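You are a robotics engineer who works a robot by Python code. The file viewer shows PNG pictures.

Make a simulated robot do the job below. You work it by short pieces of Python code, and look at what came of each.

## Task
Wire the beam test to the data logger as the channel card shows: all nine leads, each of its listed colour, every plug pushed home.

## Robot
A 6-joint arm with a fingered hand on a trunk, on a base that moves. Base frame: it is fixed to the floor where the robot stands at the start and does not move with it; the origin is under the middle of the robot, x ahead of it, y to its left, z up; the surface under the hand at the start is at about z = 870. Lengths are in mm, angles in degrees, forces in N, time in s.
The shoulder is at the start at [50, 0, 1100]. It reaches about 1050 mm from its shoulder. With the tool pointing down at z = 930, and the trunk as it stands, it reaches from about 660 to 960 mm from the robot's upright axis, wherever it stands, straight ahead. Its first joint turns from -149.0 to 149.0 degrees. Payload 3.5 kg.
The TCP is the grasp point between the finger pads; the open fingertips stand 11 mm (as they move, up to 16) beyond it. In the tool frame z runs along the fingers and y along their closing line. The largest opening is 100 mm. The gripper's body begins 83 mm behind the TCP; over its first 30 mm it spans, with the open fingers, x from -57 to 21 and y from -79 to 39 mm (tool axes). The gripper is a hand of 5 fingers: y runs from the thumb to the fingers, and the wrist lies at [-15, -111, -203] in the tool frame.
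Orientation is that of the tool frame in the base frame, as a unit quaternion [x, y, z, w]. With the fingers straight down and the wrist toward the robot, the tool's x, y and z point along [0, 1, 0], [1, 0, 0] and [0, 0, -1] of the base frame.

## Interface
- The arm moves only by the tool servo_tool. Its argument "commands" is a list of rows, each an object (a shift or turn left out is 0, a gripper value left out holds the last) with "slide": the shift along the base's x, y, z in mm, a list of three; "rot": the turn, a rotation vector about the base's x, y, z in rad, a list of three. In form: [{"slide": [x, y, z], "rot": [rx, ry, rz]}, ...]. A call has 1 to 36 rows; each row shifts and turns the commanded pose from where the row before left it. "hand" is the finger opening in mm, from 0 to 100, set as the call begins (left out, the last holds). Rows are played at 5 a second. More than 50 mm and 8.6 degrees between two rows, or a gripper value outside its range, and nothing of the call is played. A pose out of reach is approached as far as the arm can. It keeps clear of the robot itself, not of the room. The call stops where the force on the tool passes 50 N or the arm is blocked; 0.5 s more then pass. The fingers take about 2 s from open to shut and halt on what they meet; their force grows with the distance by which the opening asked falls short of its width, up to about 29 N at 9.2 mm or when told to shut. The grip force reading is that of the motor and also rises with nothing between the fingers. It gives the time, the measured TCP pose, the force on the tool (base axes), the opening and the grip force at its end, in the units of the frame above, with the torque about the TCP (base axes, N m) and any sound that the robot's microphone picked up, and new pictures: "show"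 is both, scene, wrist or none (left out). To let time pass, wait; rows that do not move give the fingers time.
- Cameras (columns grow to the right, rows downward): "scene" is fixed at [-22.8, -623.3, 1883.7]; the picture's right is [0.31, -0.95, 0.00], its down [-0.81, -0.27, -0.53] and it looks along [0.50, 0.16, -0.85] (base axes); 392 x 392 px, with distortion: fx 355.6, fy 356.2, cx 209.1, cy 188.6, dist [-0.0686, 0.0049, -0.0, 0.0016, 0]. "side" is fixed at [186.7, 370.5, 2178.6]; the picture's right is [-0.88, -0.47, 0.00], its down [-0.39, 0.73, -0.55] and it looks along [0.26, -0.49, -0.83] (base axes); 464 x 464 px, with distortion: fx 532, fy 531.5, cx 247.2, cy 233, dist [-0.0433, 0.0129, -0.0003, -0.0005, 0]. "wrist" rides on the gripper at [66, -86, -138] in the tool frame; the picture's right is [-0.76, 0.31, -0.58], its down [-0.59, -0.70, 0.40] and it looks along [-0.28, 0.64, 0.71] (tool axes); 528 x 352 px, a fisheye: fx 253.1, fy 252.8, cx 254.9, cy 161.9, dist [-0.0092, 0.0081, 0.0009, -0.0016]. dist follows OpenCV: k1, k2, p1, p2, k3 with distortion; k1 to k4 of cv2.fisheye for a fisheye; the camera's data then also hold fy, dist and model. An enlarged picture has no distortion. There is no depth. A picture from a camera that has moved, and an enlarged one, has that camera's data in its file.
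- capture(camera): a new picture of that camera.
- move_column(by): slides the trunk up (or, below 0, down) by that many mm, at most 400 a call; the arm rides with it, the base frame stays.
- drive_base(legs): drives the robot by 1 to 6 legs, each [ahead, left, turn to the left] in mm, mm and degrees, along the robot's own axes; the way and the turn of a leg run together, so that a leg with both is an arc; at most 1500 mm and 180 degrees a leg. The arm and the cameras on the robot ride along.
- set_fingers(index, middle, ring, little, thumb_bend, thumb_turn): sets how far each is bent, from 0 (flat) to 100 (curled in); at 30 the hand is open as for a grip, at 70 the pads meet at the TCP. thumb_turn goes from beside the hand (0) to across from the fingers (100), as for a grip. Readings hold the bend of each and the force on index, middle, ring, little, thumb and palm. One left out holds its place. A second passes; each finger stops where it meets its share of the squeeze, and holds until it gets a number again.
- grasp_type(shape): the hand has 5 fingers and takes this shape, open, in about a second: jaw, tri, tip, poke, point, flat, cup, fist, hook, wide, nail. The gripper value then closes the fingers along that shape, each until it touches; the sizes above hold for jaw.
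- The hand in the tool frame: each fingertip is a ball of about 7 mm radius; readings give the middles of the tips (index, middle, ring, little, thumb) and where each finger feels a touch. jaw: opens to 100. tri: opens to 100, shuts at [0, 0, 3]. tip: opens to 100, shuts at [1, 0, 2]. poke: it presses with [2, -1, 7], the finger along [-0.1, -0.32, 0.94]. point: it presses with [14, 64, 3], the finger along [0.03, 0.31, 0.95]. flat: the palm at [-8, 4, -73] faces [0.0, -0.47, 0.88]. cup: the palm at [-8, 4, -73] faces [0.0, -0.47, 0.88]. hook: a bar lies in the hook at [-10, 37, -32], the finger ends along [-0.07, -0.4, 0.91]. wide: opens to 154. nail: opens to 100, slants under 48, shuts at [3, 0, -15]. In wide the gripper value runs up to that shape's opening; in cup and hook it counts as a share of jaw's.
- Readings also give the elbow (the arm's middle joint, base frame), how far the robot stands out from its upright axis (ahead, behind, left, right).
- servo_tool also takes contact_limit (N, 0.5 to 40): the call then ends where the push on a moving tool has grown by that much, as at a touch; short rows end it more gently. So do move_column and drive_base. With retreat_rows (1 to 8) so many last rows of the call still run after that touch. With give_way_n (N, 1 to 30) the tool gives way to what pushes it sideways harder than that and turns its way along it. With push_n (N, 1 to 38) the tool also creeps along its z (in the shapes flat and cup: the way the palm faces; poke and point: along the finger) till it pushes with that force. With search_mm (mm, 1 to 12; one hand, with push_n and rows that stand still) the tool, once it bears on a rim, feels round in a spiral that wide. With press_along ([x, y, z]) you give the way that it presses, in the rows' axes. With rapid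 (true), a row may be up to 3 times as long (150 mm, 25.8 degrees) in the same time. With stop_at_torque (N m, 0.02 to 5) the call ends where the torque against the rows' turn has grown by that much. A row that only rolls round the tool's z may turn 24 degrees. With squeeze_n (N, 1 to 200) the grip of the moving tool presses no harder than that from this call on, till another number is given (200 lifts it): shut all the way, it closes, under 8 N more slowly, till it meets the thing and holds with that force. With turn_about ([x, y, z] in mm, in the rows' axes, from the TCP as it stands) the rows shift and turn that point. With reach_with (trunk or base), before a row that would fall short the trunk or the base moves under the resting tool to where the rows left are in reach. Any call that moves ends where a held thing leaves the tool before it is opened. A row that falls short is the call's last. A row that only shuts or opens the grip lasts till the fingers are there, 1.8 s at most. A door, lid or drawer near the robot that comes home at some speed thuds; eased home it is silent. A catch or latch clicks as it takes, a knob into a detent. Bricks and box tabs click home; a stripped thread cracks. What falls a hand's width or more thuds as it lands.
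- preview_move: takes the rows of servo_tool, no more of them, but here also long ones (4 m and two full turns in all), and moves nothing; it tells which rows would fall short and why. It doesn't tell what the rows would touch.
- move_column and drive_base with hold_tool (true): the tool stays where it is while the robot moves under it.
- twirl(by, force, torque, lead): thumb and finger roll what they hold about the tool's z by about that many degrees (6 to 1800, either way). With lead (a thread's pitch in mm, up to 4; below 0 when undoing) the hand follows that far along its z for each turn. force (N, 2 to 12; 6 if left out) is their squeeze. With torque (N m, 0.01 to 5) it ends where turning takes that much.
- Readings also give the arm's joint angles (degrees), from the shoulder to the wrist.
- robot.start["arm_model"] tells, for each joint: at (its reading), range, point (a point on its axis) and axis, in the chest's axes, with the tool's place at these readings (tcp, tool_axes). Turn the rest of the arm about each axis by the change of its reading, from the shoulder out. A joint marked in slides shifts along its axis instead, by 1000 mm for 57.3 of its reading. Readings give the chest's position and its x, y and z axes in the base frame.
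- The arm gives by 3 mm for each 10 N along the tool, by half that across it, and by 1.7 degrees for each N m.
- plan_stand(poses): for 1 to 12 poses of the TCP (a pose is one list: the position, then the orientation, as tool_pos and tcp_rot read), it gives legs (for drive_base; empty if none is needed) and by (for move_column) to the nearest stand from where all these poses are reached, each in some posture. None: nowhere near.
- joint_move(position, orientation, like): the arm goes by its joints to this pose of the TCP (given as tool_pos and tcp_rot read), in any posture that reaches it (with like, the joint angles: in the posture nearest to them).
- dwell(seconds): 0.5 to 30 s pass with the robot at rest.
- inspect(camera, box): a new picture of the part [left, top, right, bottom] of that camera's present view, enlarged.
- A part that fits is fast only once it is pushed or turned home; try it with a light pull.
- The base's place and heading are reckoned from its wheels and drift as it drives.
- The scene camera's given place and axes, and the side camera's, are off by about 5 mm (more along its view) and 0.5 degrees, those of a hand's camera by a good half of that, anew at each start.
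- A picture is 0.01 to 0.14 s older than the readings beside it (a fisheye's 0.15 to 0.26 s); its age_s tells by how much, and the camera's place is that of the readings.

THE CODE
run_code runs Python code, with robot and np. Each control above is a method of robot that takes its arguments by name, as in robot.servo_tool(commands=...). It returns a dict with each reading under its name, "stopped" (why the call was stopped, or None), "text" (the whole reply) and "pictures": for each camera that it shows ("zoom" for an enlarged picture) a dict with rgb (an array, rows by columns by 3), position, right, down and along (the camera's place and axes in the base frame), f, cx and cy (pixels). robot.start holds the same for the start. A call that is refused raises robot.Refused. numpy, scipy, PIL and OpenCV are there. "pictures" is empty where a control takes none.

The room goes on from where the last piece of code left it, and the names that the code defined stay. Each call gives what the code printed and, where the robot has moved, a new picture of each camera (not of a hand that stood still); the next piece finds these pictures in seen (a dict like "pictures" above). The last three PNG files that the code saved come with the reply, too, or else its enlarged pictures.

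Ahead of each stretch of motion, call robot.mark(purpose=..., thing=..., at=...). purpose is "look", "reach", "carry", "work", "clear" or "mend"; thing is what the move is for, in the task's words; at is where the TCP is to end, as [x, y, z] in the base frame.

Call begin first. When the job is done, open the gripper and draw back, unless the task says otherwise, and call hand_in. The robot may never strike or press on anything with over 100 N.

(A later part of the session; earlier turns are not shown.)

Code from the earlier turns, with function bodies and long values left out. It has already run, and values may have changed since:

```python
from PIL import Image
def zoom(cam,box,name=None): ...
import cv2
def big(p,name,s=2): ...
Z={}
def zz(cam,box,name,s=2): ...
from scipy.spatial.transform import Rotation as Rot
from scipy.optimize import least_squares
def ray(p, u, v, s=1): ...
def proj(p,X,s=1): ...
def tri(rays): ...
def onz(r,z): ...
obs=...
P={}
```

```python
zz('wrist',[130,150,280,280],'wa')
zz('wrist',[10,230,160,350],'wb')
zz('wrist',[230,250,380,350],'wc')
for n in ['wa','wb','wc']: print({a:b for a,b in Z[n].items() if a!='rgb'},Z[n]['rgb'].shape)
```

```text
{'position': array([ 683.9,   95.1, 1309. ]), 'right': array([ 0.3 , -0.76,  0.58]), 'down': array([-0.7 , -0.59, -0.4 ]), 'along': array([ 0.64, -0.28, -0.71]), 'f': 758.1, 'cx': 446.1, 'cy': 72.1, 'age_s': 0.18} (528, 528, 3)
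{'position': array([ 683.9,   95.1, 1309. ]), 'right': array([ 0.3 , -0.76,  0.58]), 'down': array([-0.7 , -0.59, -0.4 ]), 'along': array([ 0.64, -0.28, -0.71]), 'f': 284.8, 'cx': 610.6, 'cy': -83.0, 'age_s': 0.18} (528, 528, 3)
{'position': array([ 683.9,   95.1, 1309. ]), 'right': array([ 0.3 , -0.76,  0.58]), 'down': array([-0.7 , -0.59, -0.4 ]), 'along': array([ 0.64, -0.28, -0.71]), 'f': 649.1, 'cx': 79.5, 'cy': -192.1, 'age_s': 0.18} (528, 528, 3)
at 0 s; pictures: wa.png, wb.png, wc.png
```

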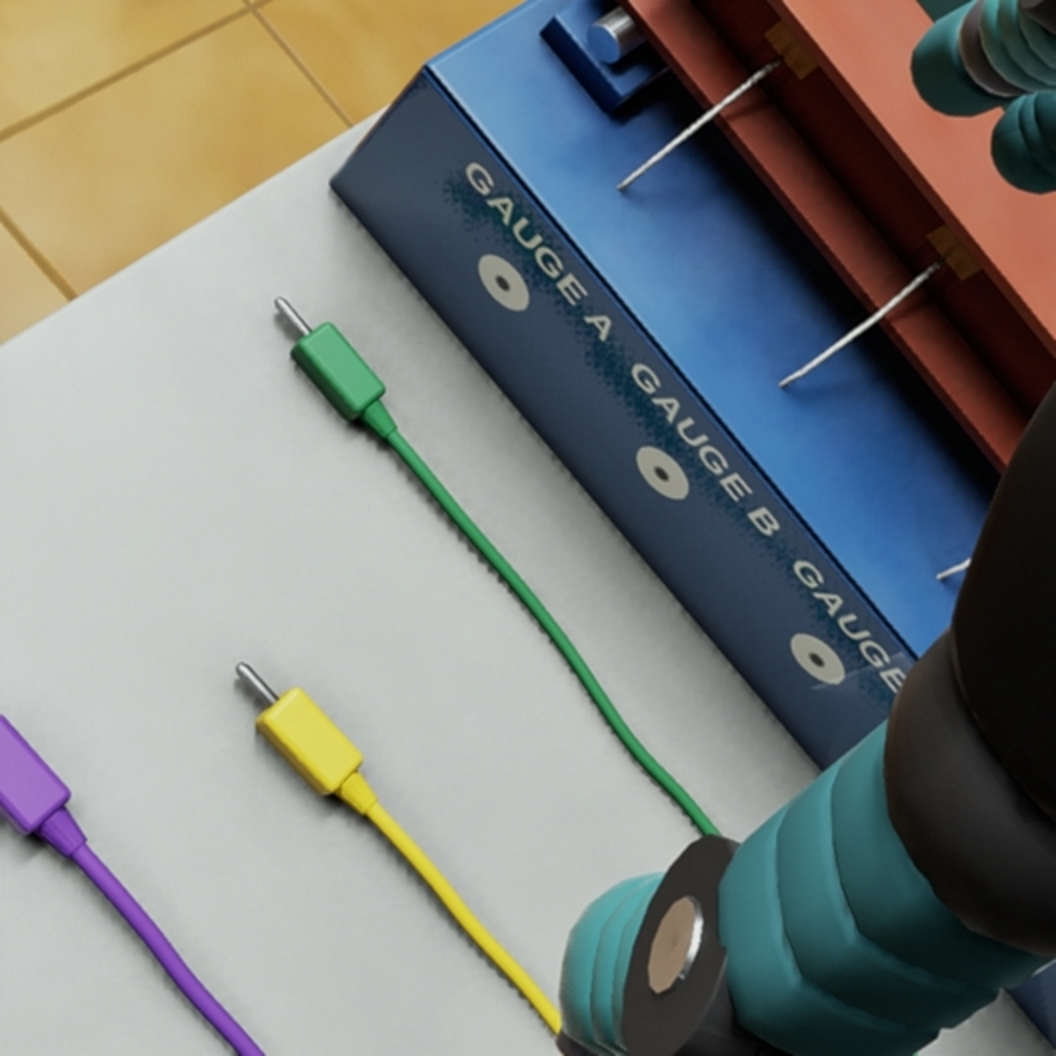

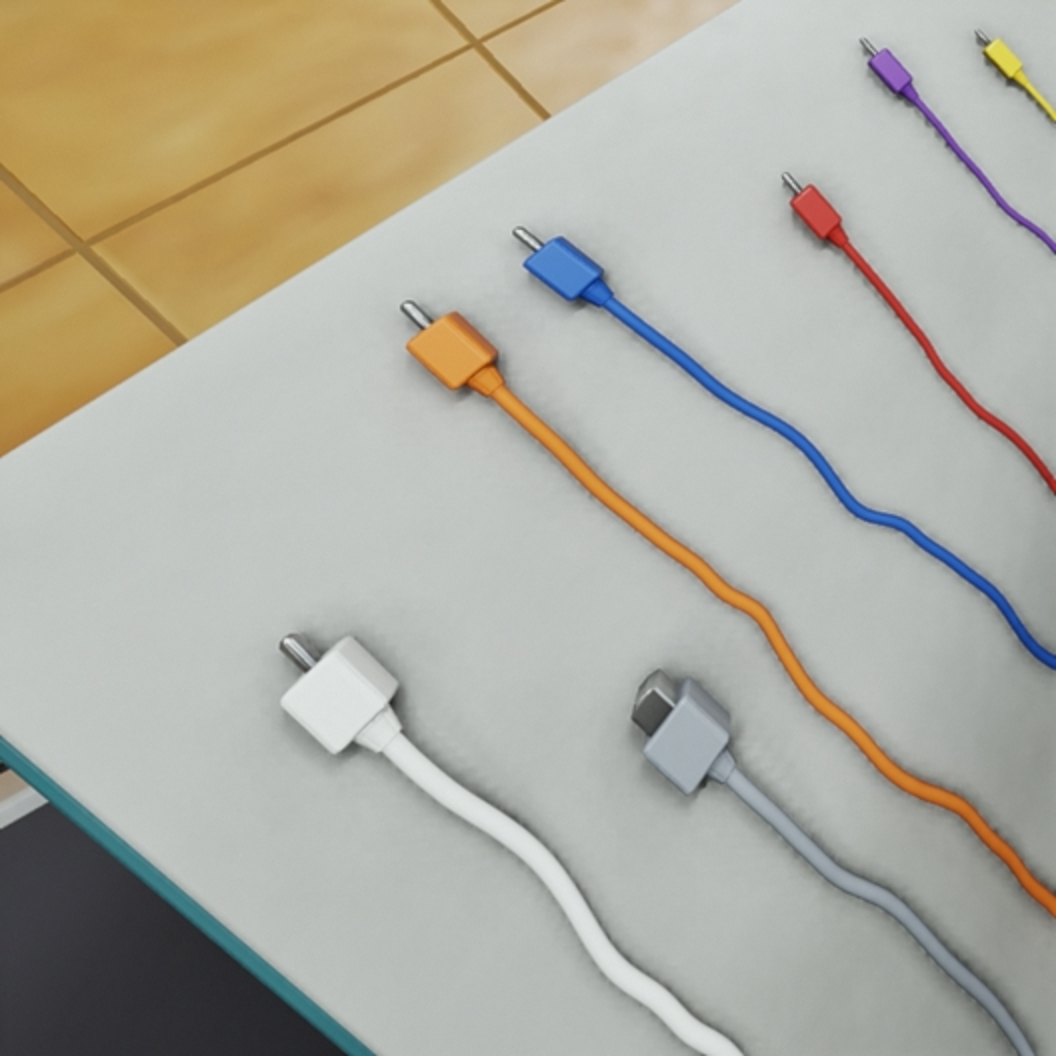

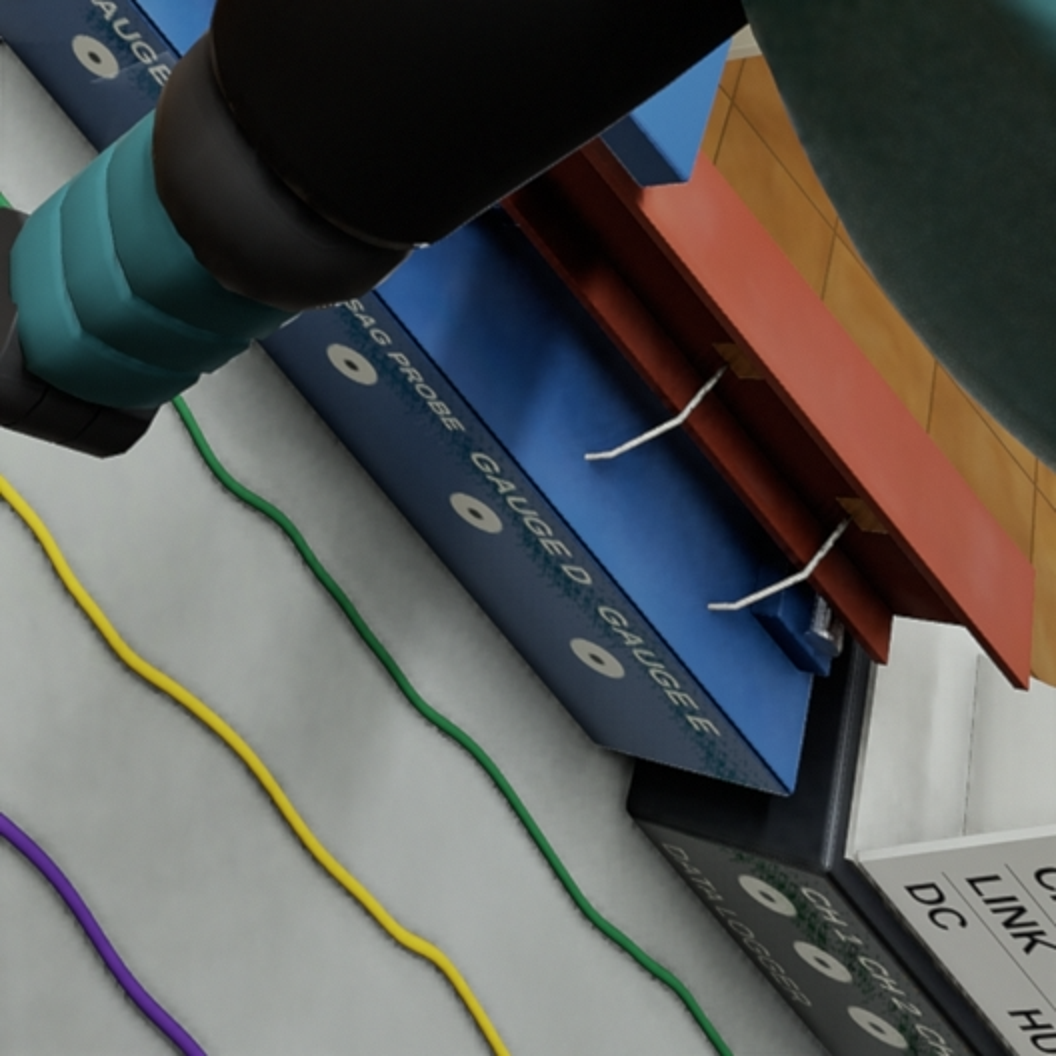

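```python
zz('side',[170,50,340,220],'sk')
zz('scene',[220,60,390,230],'m')
zz('side',[0,150,210,360],'sl')
```

```text
at 0 s; pictures: sk.png, m.png, sl.png
```

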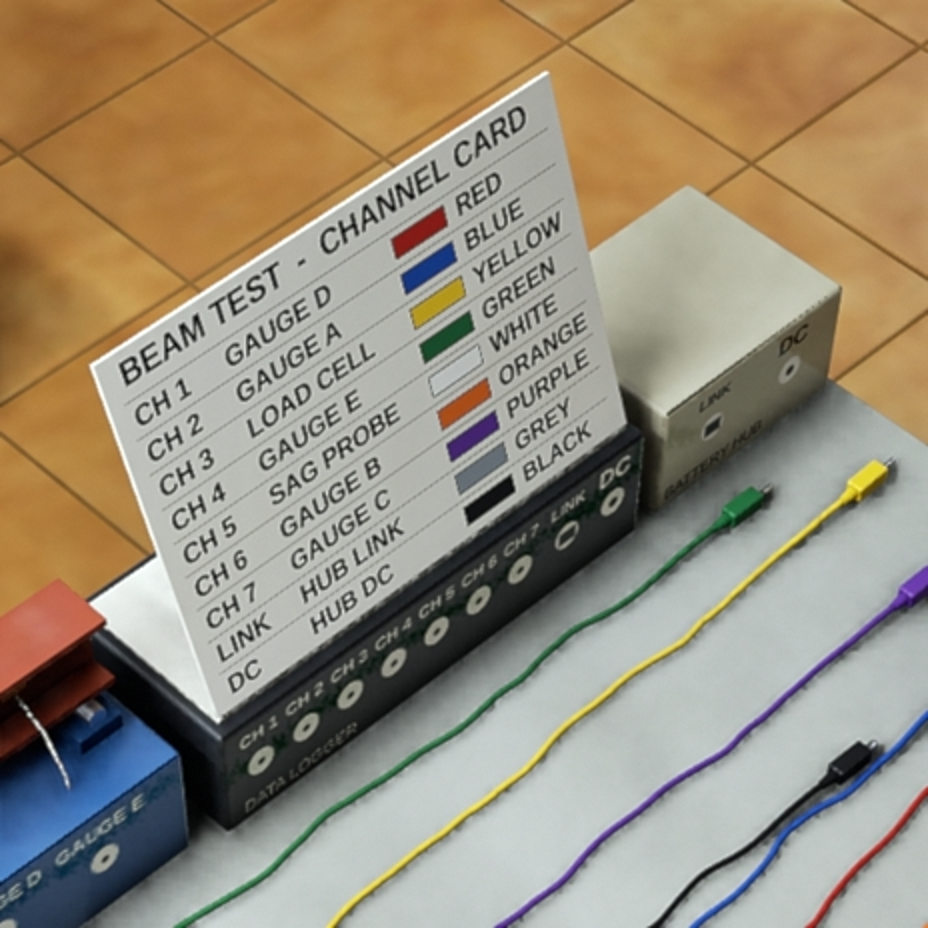

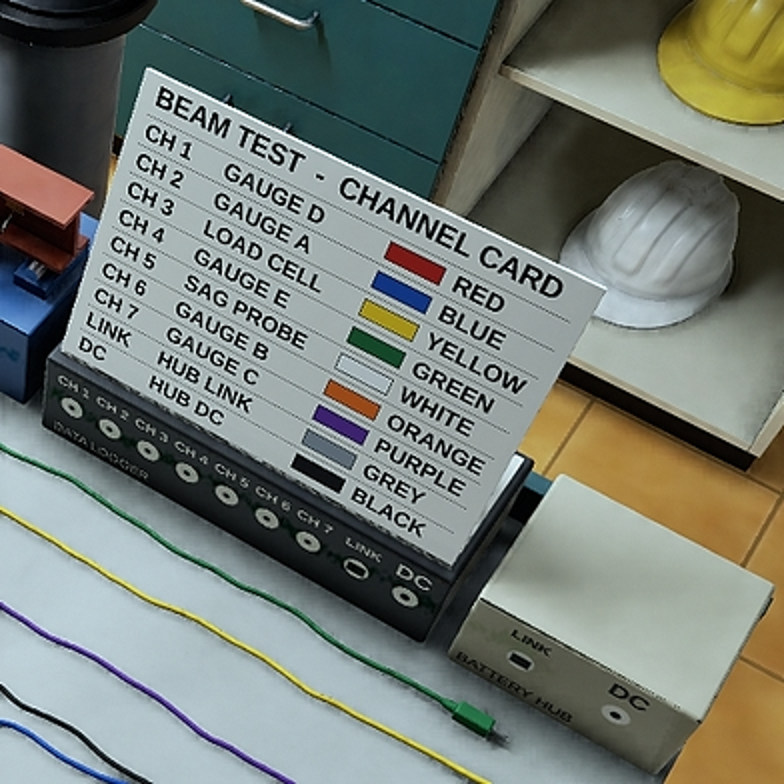

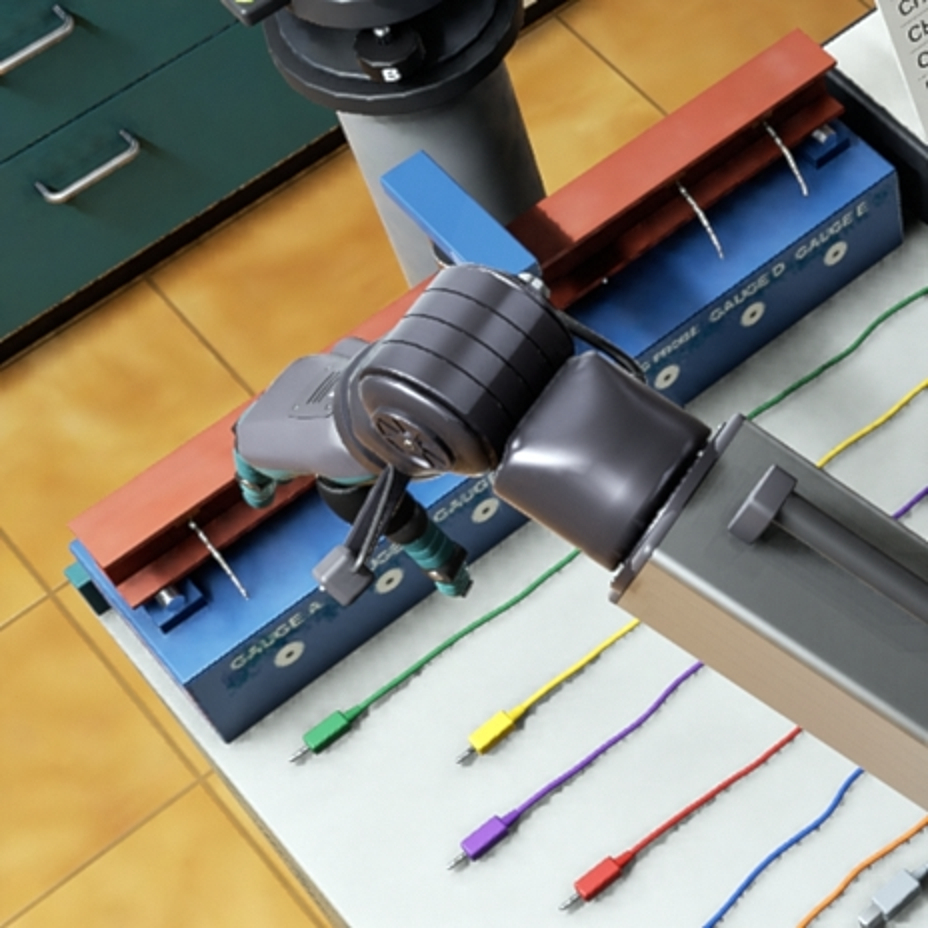

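```python
from scipy import ndimage as ndi
def ring_center(p,u,v,s=2,rad=22,dbg=False):
    # refine centre of a light ring near (u,v) (coords in picture scaled by s); returns coords in the same scale
    g=p['rgb'].astype(float).mean(2)
    g=cv2.resize(g,None,fx=4,fy=4,interpolation=cv2.INTER_CUBIC)
    U=(u+0.5)/s*4-0.5;V=(v+0.5)/s*4-0.5;R=int(rad*4)
    x0=max(int(U)-R,0);y0=max(int(V)-R,0)
    w=g[y0:int(V)+R,x0:int(U)+R]
    yy,xx=np.mgrid[:w.shape[0],:w.shape[1]]
    rr=np.hypot(xx+x0-U,yy+y0-V)
    hi=np.percentile(w[rr<R*0.5],85); lo=np.median(w[rr>R*0.85])
    m=w>(hi+lo)/2
    m=ndi.binary_fill_holes(ndi.binary_closing(m,iterations=3))
    lab,n=ndi.label(m); l=lab[int(V-y0),int(U-x0)]
    if l==0: return None
    m=(lab==l).astype(np.uint8)
    c=max(cv2.findContours(m,cv2.RETR_EXTERNAL,cv2.CHAIN_APPROX_NONE)[0],key=len)
    (ex,ey),(a,b),ang=cv2.fitEllipse(c)
    return ((ex+x0+0.5)/4*s-0.5,(ey+y0+0.5)/4*s-0.5,a/4*s,b/4*s)
obs['A'].append(('wa',503,283));obs['B'].append(('wa',661,473));obs['C'].append(('wa',817,659))
obs['SAG'].append(('wc',352,364));obs['D'].append(('wc',476,512));obs['E'].append(('wc',597,658))
obs['CH1'].append(('wc',766,895));obs['CH2'].append(('wc',821,961));obs['CH3'].append(('wc',874,1026))
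obs['LOAD']=[('d',687,484)]
obs['greenLtip'].append(('wa',278,300));obs['yellowLtip'].append(('wa',239,666))
obs['purpleLtip'].append(('wb',863,40));obs['redLtip'].append(('wb',785,175));obs['blueLtip'].append(('wb',515,229));obs['orangeLtip'].append(('wb',404,303));obs['whiteLtip'].append(('wb',283,637))
obs['rigFLbot'].append(('wa',331,183));obs['rigFLtop']=[('wa',426,66),('d',35,32)]
obs['rigFRbot'].append(('wc',598,746));obs['rigFRtop'].append(('wc',790,794))
obs['cardTL']=[('sk',91,367),('m',146,69)];obs['cardTR']=[('sk',549,72),('m',606,289)]
obs['cardBL']=[('sa',104,588),('m',62,351)];obs['cardBR']=[('sb',207,386),('b',481,334)]
obs['hubTL']=[('sb',282,368),('c',194,241)];obs['hubTR']=[('sb',612,130),('c',765,560)]
obs['hubBR']=[('sb',588,308),('c',649,700)]
obs['tabFR']=[('sf',922,405),('l',456,737)]
SOCK=['A','B','C','LOAD','SAG','D','E','CH1','CH2','CH3','CH4','CH5','CH6','CH7','LINK','DC','HLINK','HDC']
for k in SOCK:
    new=[]
    for n,u,v in obs[k]:
        r=ring_center(Z[n],u,v,2,rad=24)
        if r and np.hypot(r[0]-u,r[1]-v)<2.5: new.append((n,r[0],r[1]))
        else: new.append((n,u,v))
        print(k,n,u,v,None if r is None else np.round(r,1))
    obs[k]=new
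```

```text
A d 183 200 [182.8 198.1  26.   61.7]
A sd 205 398 [204.5 396.4  39.2  78.1]
A wa 503 283 [503.4 282.2  34.3  66.4]
B d 346 291 [345.5 290.2  26.8  61.9]
B sd 438 227 [437.4 225.7  38.3  75.2]
B wa 661 473 [662.1 472.4  33.6  65.4]
C d 513 386 [513.8 385.3  28.3  62.3]
C sd 661 62 [661.3  61.4  37.4  73.2]
C wa 817 659 [817.4 658.5  32.4  66.1]
LOAD d 687 484 [687.1 483.4  29.5  62.6]
SAG e 184 282 [183.3 281.   31.4  63.9]
SAG sc 210 676 [209.7 674.5  35.9  69.9]
SAG wc 352 364 [351.7 363.9  24.9  58.4]
D e 372 389 [372.1 387.8  32.8  64.4]
D sc 413 527 [411.9 526.2  34.8  68. ]
D wc 476 512 [476.  512.6  23.4  60.5]
E e 567 499 [567.6 498.3  34.3  65.1]
E sc 608 384 [606.7 383.3  33.5  66.4]
E wc 597 658 [597.  657.8  21.6  62.4]
CH1 a 71 149 [ 70.9 148.5  36.3  66.5]
CH1 sa 183 661 [182.4 661.   31.9  64.6]
CH1 wc 766 895 [766.6 894.9  19.1  66.7]
CH2 a 172 207 [172.  205.7  37.1  66.9]
CH2 sa 268 598 [268.1 597.9  31.4  64.3]
CH2 wc 821 961 [822.5 961.5  18.4  67.5]
CH3 a 274 265 [274.1 263.8  37.8  67.7]
CH3 sa 352 537 [351.9 536.2  30.7  64. ]
CH3 wc 874 1026 [ 877.1 1026.8   18.    68.7]
CH4 a 378 324 [378.  322.9  38.3  68.4]
CH4 sa 434 476 [434.1 475.6  30.3  63.7]
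CH5 a 484 384 [483.8 382.9  38.7  69.2]
CH5 sa 515 416 [515.3 415.9  29.6  63.3]
CH6 a 591 445 [591.3 444.   39.5  70.1]
CH6 sa 595 358 [595.  357.2  29.2  62.6]
CH7 a 701 507 [701.  506.2  40.1  71. ]
CH7 sa 674 300 [673.7 299.2  28.7  62.1]
LINK b 226 341 [226.3 340.1  40.2  71.4]
LINK sa 762 235 [762.1 234.1  28.3  62.5]
DC b 356 414 [355.7 413.7  40.6  74.2]
DC sa 849 171 [849.  170.1  27.6  62.2]
HLINK c 297 403 [296.7 401.7  41.3  76.4]
HLINK sb 369 391 None
HDC c 545 544 [545.4 542.8  42.   79.6]
HDC sb 515 285 [513.7 283.4  25.4  60.4]
at 0 s; pictures: none, as the robot has not moved
```

```python
SC0=robot.start['pictures']['scene']['position'].copy(); SD0=robot.start['pictures']['side']['position'].copy()
def camtype(p):
    if np.linalg.norm(p['position']-SC0)<1: return 'scene'
    if np.linalg.norm(p['position']-SD0)<1: return 'side'
    return 'wrist'
def axes(p): return np.array([p['right'],p['down'],p['along']],float)
CAL={'scene':np.zeros(6),'side':np.zeros(6),'wrist':np.zeros(6)}
def corr(p,cal=None):
    cal=cal or CAL
    c=cal[camtype(p)]
    A=axes(p); q=dict(p)
    # orthonormalise
    U_,_,Vt=np.linalg.svd(A); A=U_@Vt
    q['position']=p['position']+c[:3]@A
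    A2=Rot.from_rotvec(c[3:]).as_matrix().T@A
    q['right'],q['down'],q['along']=A2
    return q
def pp(q,X,s=2):
    d=np.asarray(X)-q['position']; z=d@q['along']
    return (np.stack([q['cx']+q['f']*(d@q['right'])/z,q['cy']+q['f']*(d@q['down'])/z],-1)+0.5)*s-0.5
free=[k for k in obs if k not in SOCK]
def sockets(x):
    # x: rig(x,y,z,th,pitch) logger(x,y,z,th,pitch,p2,p3) hub(x,y,z,th,pitch)
    S={}
    def line(o,th,d): return np.array([o[0]+d*np.sin(th),o[1]-d*np.cos(th),o[2]])
    for i,k in enumerate(SOCK[:7]): S[k]=line(x[0:3],x[3],i*x[4])
    for i,k in enumerate(SOCK[7:14]): S[k]=line(x[5:8],x[8],i*x[9])
    S['LINK']=line(x[5:8],x[8],6*x[9]+x[10]);S['DC']=line(x[5:8],x[8],6*x[9]+x[10]+x[11])
    S['HLINK']=line(x[12:15],x[15],0);S['HDC']=line(x[12:15],x[15],x[16])
    return S
s0=np.r_[P['A'],-0.3,72,P['CH1'],-0.3,34.5,40,40,P['HLINK'],-0.3,72]
for k in free:
    P[k]=tri([ray(Z[n],u,v,2) for n,u,v in obs[k]])[0]
x0=np.r_[np.zeros(18),s0,877,np.concatenate([P[k] for k in free])]
def unpack(x):
    cal={'scene':x[0:6],'side':x[6:12],'wrist':x[12:18]}
    S=sockets(x[18:35]); zt=x[35]
    for i,k in enumerate(free): S[k]=x[36+3*i:39+3*i]
    return cal,S,zt
def res(x):
    cal,S,zt=unpack(x); r=[]
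    Q={n:corr(Z[n],cal) for n in Z}
    for k,o in obs.items():
        for n,u,v in o:
            r+=list((pp(Q[n],S[k])-[u,v])/(0.6 if k in SOCK else 2.5))
        if k.endswith('tip'): r.append((S[k][2]-zt)/0.7)
    for c,sp,sr in [('scene',4,0.4),('side',4,0.4),('wrist',2.5,0.3)]:
        r+=list(cal[c][:3]/np.array([sp,sp,sp*2]))+list(cal[c][3:]/np.radians(sr))
    r.append((S['rigFRbot'][2]-S['rigFLbot'][2])/1); r.append((S['rigFRbot'][2]-S['logFRbot'][2])/1)
    return np.array(r)
sol=least_squares(res,x0,x_scale='jac',loss='soft_l1')
cal,S,zt=unpack(sol.x); CAL.update(cal)
print(sol.cost,len(sol.fun)); 
for c in cal: print(c,cal[c][:3],np.degrees(cal[c][3:]))
print(sol.x[18:35],np.degrees(sol.x[[21,26,33]]),zt)
th=sol.x[21]; Uv=np.array([np.cos(th),np.sin(th),0]);Vv=np.array([-np.sin(th),np.cos(th),0]);Wv=np.array([0,0,1.])
T=np.array([Uv,Vv,Wv])
for k in S: print(k,S[k],T@S[k])
cov=np.linalg.inv(sol.jac.T@sol.jac); print(np.sqrt(np.diag(cov))[18:36])
```

```text
18.70086682770214 255
scene [ 0.72 -0.42  8.15] [-0.26  0.26 -0.06]
side [ 3.65 -0.5  -1.33] [0.13 0.3  0.11]
wrist [-0.32 -0.79 -0.3 ] [-0.11  0.1  -0.02]
[ 903.27   32.14  917.22   -0.32   72.19  727.19 -478.79  917.05   -0.32   34.12   39.26   39.08  612.46 -831.87  917.26   -0.31   70.15] [-18.1  -18.11 -17.96] 877.6944237427025
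A [903.27  32.14 917.22] [848.58 311.21 917.22]
B [880.84 -36.48 917.22] [848.58 239.02 917.22]
C [ 858.41 -105.1   917.22] [848.58 166.82 917.22]
LOAD [ 835.98 -173.72  917.22] [848.58  94.63 917.22]
SAG [ 813.55 -242.34  917.22] [848.58  22.43 917.22]
D [ 791.12 -310.96  917.22] [848.58 -49.76 917.22]
E [ 768.68 -379.58  917.22] [ 848.58 -121.95  917.22]
CH1 [ 727.19 -478.79  917.05] [ 839.96 -229.14  917.05]
CH2 [ 716.59 -511.22  917.05] [ 839.96 -263.26  917.05]
CH3 [ 705.98 -543.64  917.05] [ 839.96 -297.38  917.05]
CH4 [ 695.38 -576.07  917.05] [ 839.95 -331.5   917.05]
CH5 [ 684.77 -608.5   917.05] [ 839.95 -365.61  917.05]
CH6 [ 674.17 -640.93  917.05] [ 839.95 -399.73  917.05]
CH7 [ 663.57 -673.36  917.05] [ 839.94 -433.85  917.05]
LINK [ 651.36 -710.67  917.05] [ 839.94 -473.11  917.05]
DC [ 639.22 -747.82  917.05] [ 839.93 -512.19  917.05]
HLINK [ 612.46 -831.87  917.26] [ 840.62 -600.4   917.26]
HDC [ 590.83 -898.61  917.26] [ 840.8  -670.55  917.26]
greenLtip [879.68  78.4  877.66] [811.78 347.84 877.66]
yellowLtip [790.12  31.94 877.66] [741.08 275.86 877.66]
purpleLtip [754.05  89.05 877.79] [689.06 318.93 877.79]
redLtip [680.78  78.57 877.7 ] [622.67 286.21 877.7 ]
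blueLtip [627.84 157.45 877.76] [547.85 344.74 877.76]
orangeLtip [598.11 168.69 877.68] [516.09 346.18 877.68]
whiteLtip [519.27 120.76 877.72] [456.05 276.13 877.72]
greenRtip [ 572.79 -841.35  877.66] [ 805.86 -621.74  877.66]
yellowRtip [ 514.55 -898.12  877.66] [ 768.14 -693.79  877.66]
purpleRtip [ 452.02 -832.21  877.7 ] [ 688.23 -650.57  877.7 ]
blueRtip [ 402.64 -783.23  877.67] [ 626.07 -619.36  877.67]
redRtip [ 352.38 -828.56  877.7 ] [ 592.39 -678.06  877.7 ]
orangeRtip [ 308.9  -757.19  877.67] [ 528.88 -623.73  877.67]
whiteRtip [ 203.79 -796.33  877.67] [ 441.13 -693.6   877.67]
blackLtip [ 582.76 -269.07  877.71] [637.52 -74.68 877.71]
rigFRbot [ 751.49 -435.65  873.87] [ 849.66 -180.59  873.87]
rigFRtop [ 751.56 -434.7   955.62] [ 849.42 -179.66  955.62]
rigFLbot [922.69  85.96 872.88] [850.31 368.4  872.88]
logFRbot [ 633.43 -771.85  873.79] [ 841.9  -536.83  873.79]
rigFLtop [923.32  86.38 954.53] [850.78 368.99 954.53]
cardTL [ 815.39 -485.79 1168.39] [ 925.98 -208.39 1168.39]
cardTR [ 714.34 -790.76 1170.13] [ 924.68 -529.67 1170.13]
cardBL [ 742.28 -463.18  959.12] [ 849.46 -209.62  959.12]
cardBR [ 642.94 -768.63  961.11] [ 849.94 -530.81  961.11]
hubTL [ 627.45 -791.91  955.22] [ 842.45 -557.75  955.22]
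hubTR [ 579.02 -940.05  954.95] [ 842.44 -713.61  954.95]
hubBR [ 577.83 -941.25  876.16] [ 841.68 -715.12  876.16]
tabFR [ 171.15 -815.68  870.83] [ 416.12 -722.13  870.83]
[4.05 2.67 4.31 0.   0.39 3.73 3.6  4.31 0.   0.19 0.28 0.29 4.15 5.14 4.36 0.   0.44 4.4 ]
at 0 s; pictures: none, as the robot has not moved
```

```python
ZT=871.7
def rr(n,u,v): return ray(corr(Z[n]),u,v,2)
for n,pts in [('wa',[(256,720),(297,685),(365,756),(327,792)]),('se',[(657,717),(742,642),(776,675),(690,752)]),('i',[(317,612),(349,571),(449,644),(420,688)]),('sg',[(762,338),(818,291),(853,318),(797,369)]),('j',[(331,684),(360,647),(421,686),(391,726)]),('sg',[(68,363),(130,313),(155,334),(92,386)])]:
    X=np.array([T@onz(rr(n,u,v),ZT+12) for u,v in pts]); print(n,X[:,:2].round(1).tolist(),[round(float(np.linalg.norm(X[i]-X[(i+1)%4])),1) for i in range(4)])
def crop(n,box,name,s=4):
    im=Image.fromarray(Z[n]['rgb']).crop([b//2 for b in box]); im=im.resize((im.width*s*2,im.height*s*2),Image.BICUBIC); im.save(name)
zz('wrist',[140,225,200,280],'wd')
zz('scene',[168,222,194,248],'n')
zz('side',[295,245,325,275],'sm')
for n in ['wd','n','sm']: print(Z[n]['f'])
```

```text
wa [[734.1, 263.0], [746.7, 262.5], [747.9, 236.7], [735.5, 237.1]] [12.6, 25.9, 12.4, 26.0]
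se [[461.2, 262.6], [460.9, 236.3], [449.1, 235.6], [449.3, 262.3]] [26.3, 11.8, 26.7, 11.9]
i [[435.2, -651.9], [447.2, -653.3], [446.9, -679.5], [434.9, -678.8]] [12.1, 26.1, 12.1, 26.9]
sg [[501.0, -242.5], [500.5, -267.3], [486.5, -267.8], [486.2, -242.1]] [24.8, 14.0, 25.8, 14.9]
j [[484.6, -241.7], [499.9, -241.0], [500.8, -264.8], [484.6, -265.8]] [15.3, 23.8, 16.2, 24.1]
sg [[642.0, -83.5], [641.8, -109.3], [631.1, -109.7], [631.0, -83.3]] [25.8, 10.8, 26.4, 11.0]
1715.6
5042.4
7849.0
at 0 s; pictures: wd.png, n.png, sm.png
```

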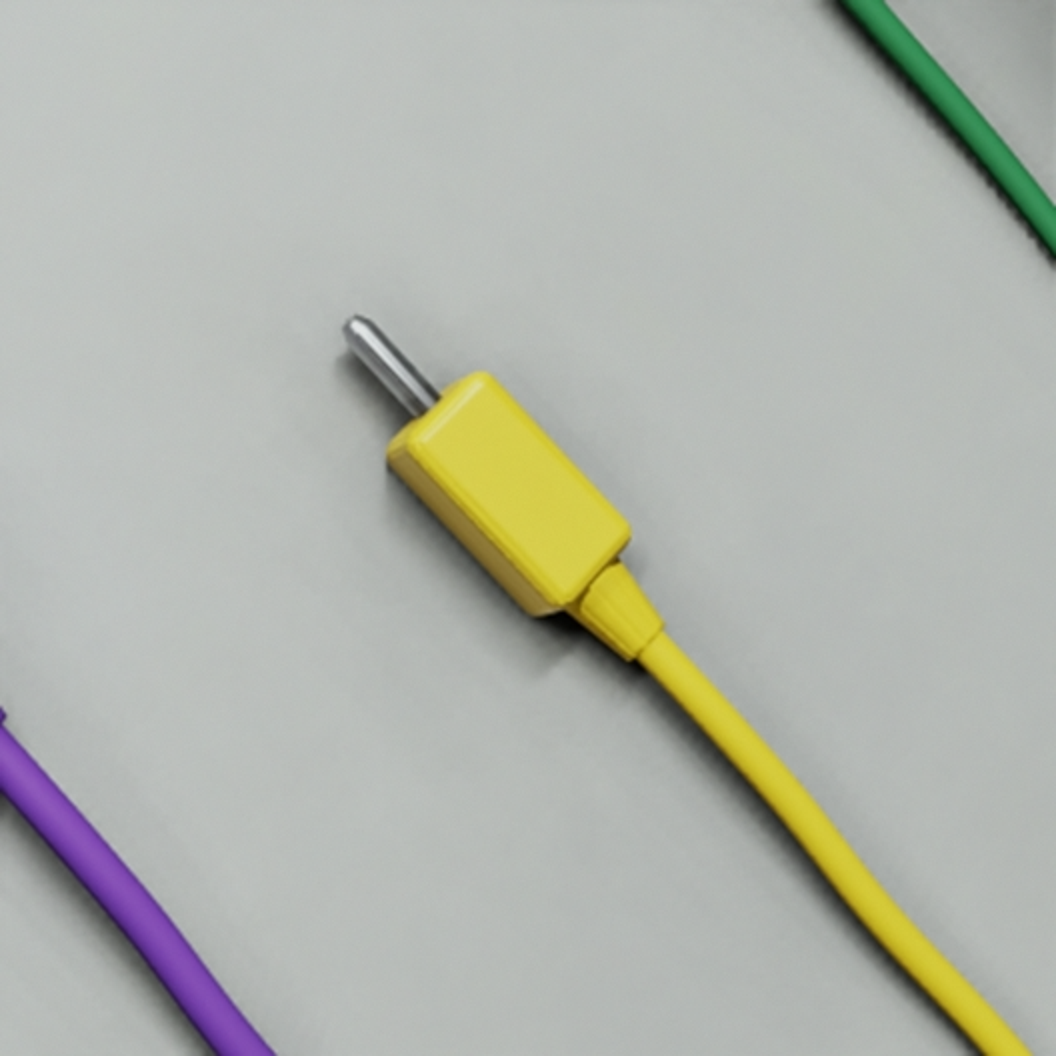

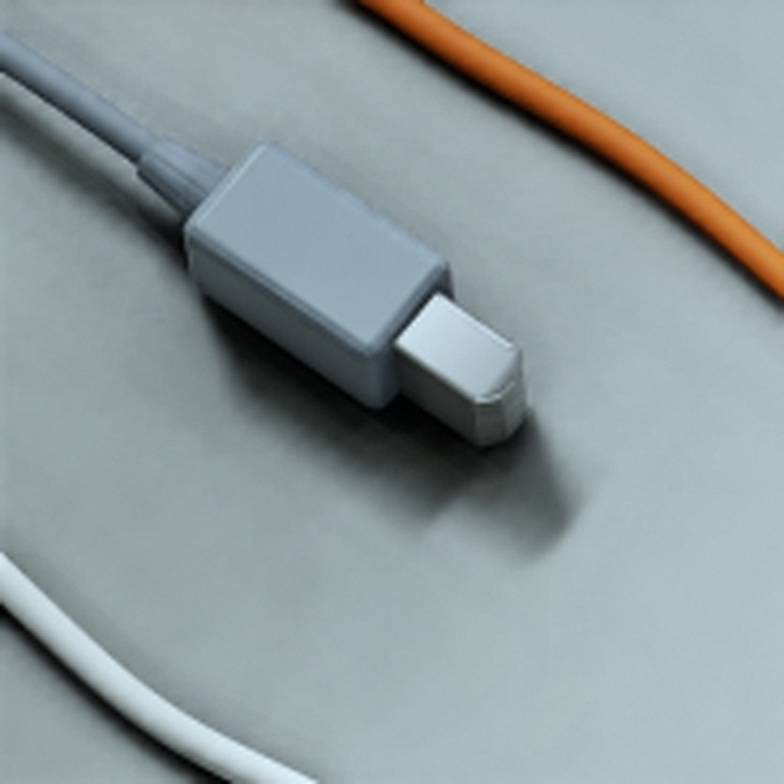

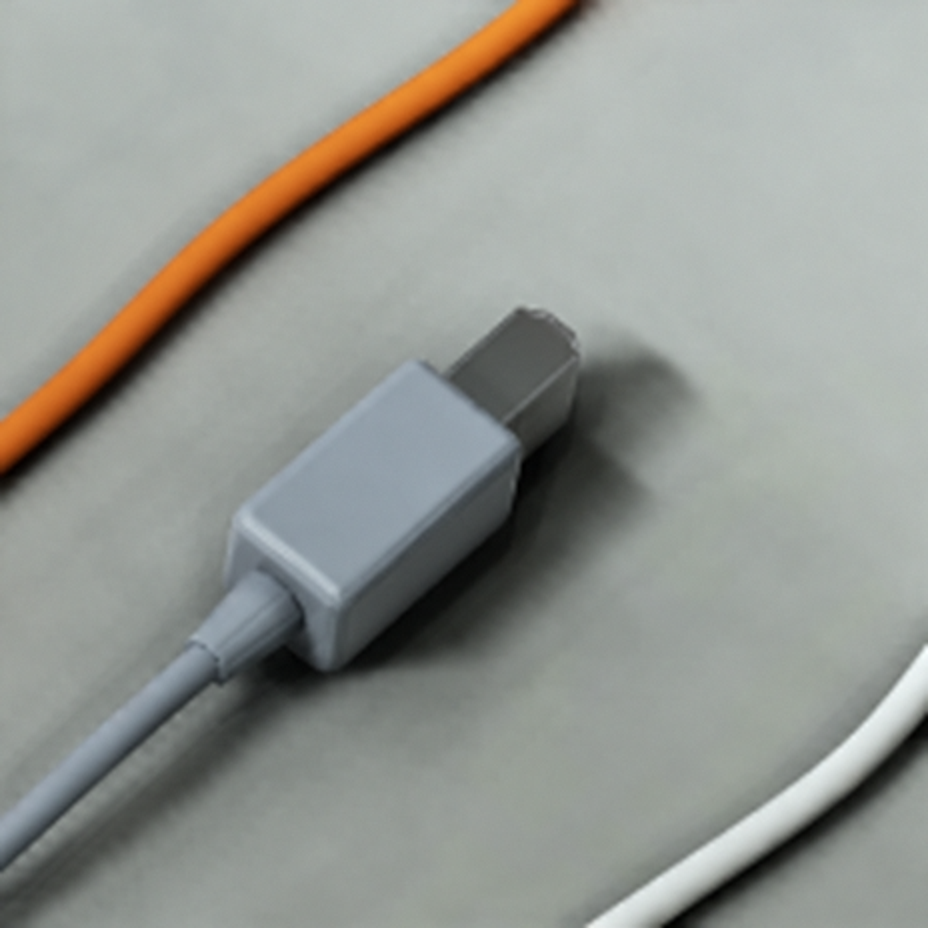

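```python
def t2(*o):
    X,e=tri([rr(*a) for a in o]); Y=T@X; Y[2]-=ZT; return Y.round(1).tolist(),np.round(e,1).tolist()
print('top rear far',t2(('n',266,143),('sm',238,520)))
print('top rear near',t2(('n',187,226),('sm',335,598)))
print('top front far',t2(('n',448,262),('sm',419,361)))
print('top front near',t2(('n',374,350),('sm',518,440)))
print('shell top far',t2(('n',518,346),('sm',520,308)))
print('shell top near',t2(('n',476,400),('sm',578,352)))
print('shell bot near',t2(('n',476,443),('sm',573,402)))
print('relief end',t2(('n',143,163),('sm',205,660)))
zz('scene',[292,177,306,191],'o')
zz('scene',[328,196,342,210],'p')
zz('scene',[82,160,104,182],'q')
```

```text
top rear far ([499.4, -241.2, 12.8], [0.0, 0.0])
top rear near ([486.6, -241.0, 13.9], [0.2, 0.2])
top front far ([499.3, -266.3, 14.0], [0.3, 0.3])
top front near ([486.6, -266.4, 14.3], [0.3, 0.3])
shell top far ([496.6, -278.2, 13.2], [0.1, 0.1])
shell top near ([489.2, -278.5, 13.3], [0.1, 0.1])
shell bot near ([488.4, -278.6, 4.2], [0.4, 0.4])
relief end ([492.1, -230.0, 7.6], [0.7, 0.7])
at 0 s; pictures: o.png, p.png, q.png
```

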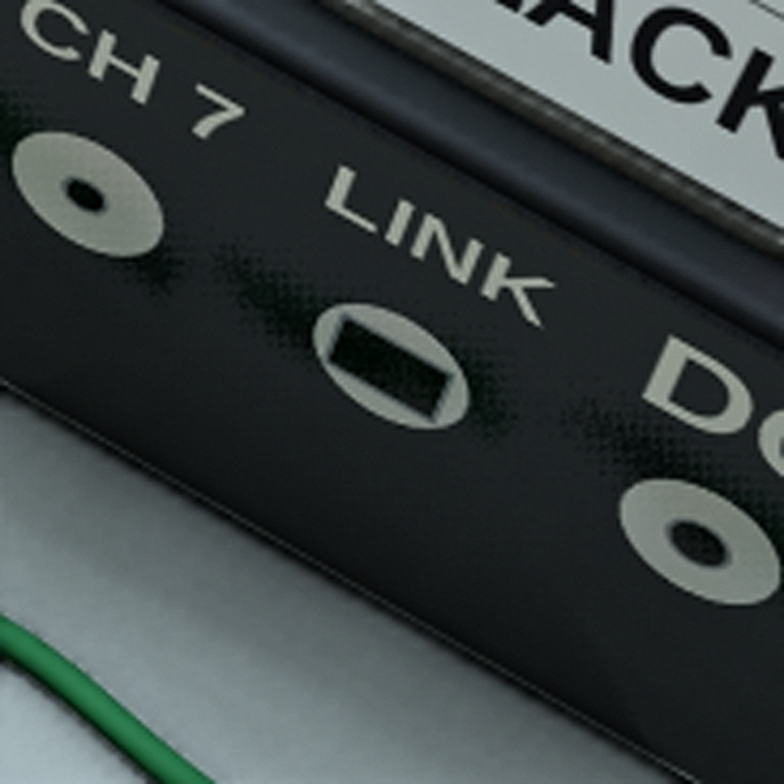

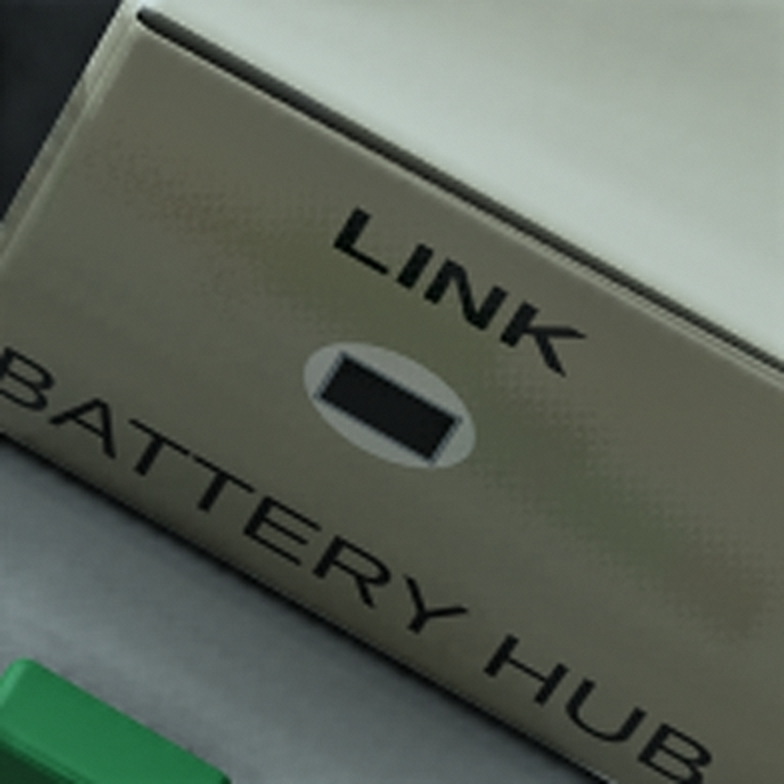

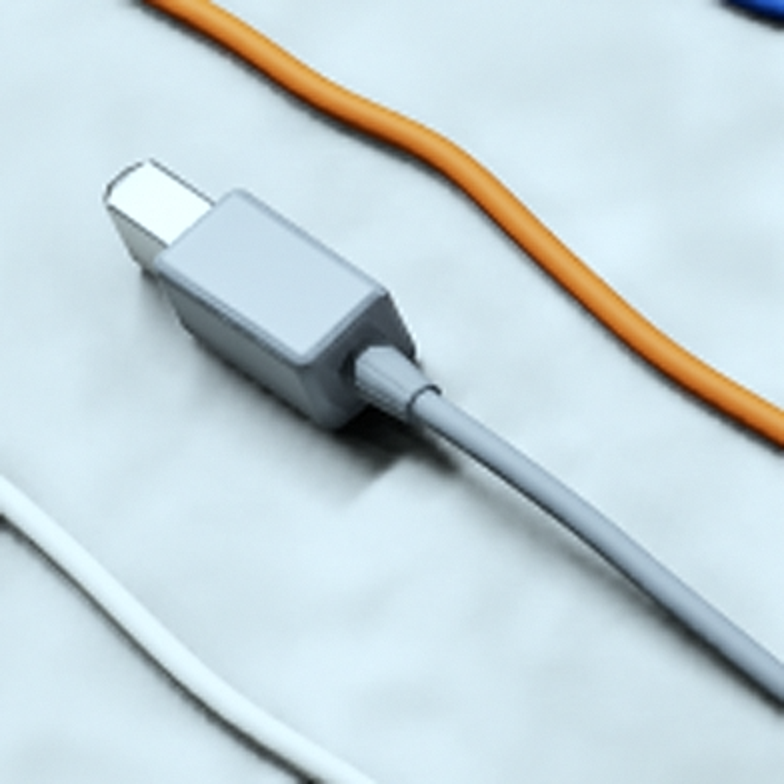

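```python
def onu(r,u):
    o,d=r; return o+d*(u-o@Uv)/(d@Uv)
for n,u0,pts in [('o',840,[(346,317),(451,375),(433,419),(326,360)]),('p',840.7,[(343,352),(460,418),(433,463),(317,398)]),('o',840,[(66,190),(105,200),(85,177),(85,213)]),('o',840,[(670,536),(730,552),(698,519),(700,568)])]:
    X=np.array([T@onu(rr(n,u,v),u0) for u,v in pts]); print(n,X[:,1:].round(1).tolist(),[round(float(np.linalg.norm(X[i]-X[(i+1)%4])),1) for i in range(4)])
zz('wrist',[55,315,115,352],'we')
zz('side',[192,342,218,368],'sn')
zz('scene',[160,166,180,186],'r')
```

```text
o [[-466.5, 920.8], [-479.8, 921.1], [-479.9, 911.8], [-466.2, 911.5]] [13.3, 9.3, 13.6, 9.3]
p [[-593.6, 921.6], [-607.5, 921.7], [-607.7, 911.8], [-593.8, 911.6]] [13.9, 9.9, 13.8, 10.0]
o [[-431.6, 915.3], [-436.2, 917.4], [-433.2, 919.4], [-434.6, 913.2]] [5.1, 3.7, 6.4, 3.6]
o [[-509.1, 914.8], [-515.7, 917.9], [-511.0, 920.4], [-513.5, 912.3]] [7.3, 5.3, 8.5, 5.1]
at 0 s; pictures: we.png, sn.png, r.png
```

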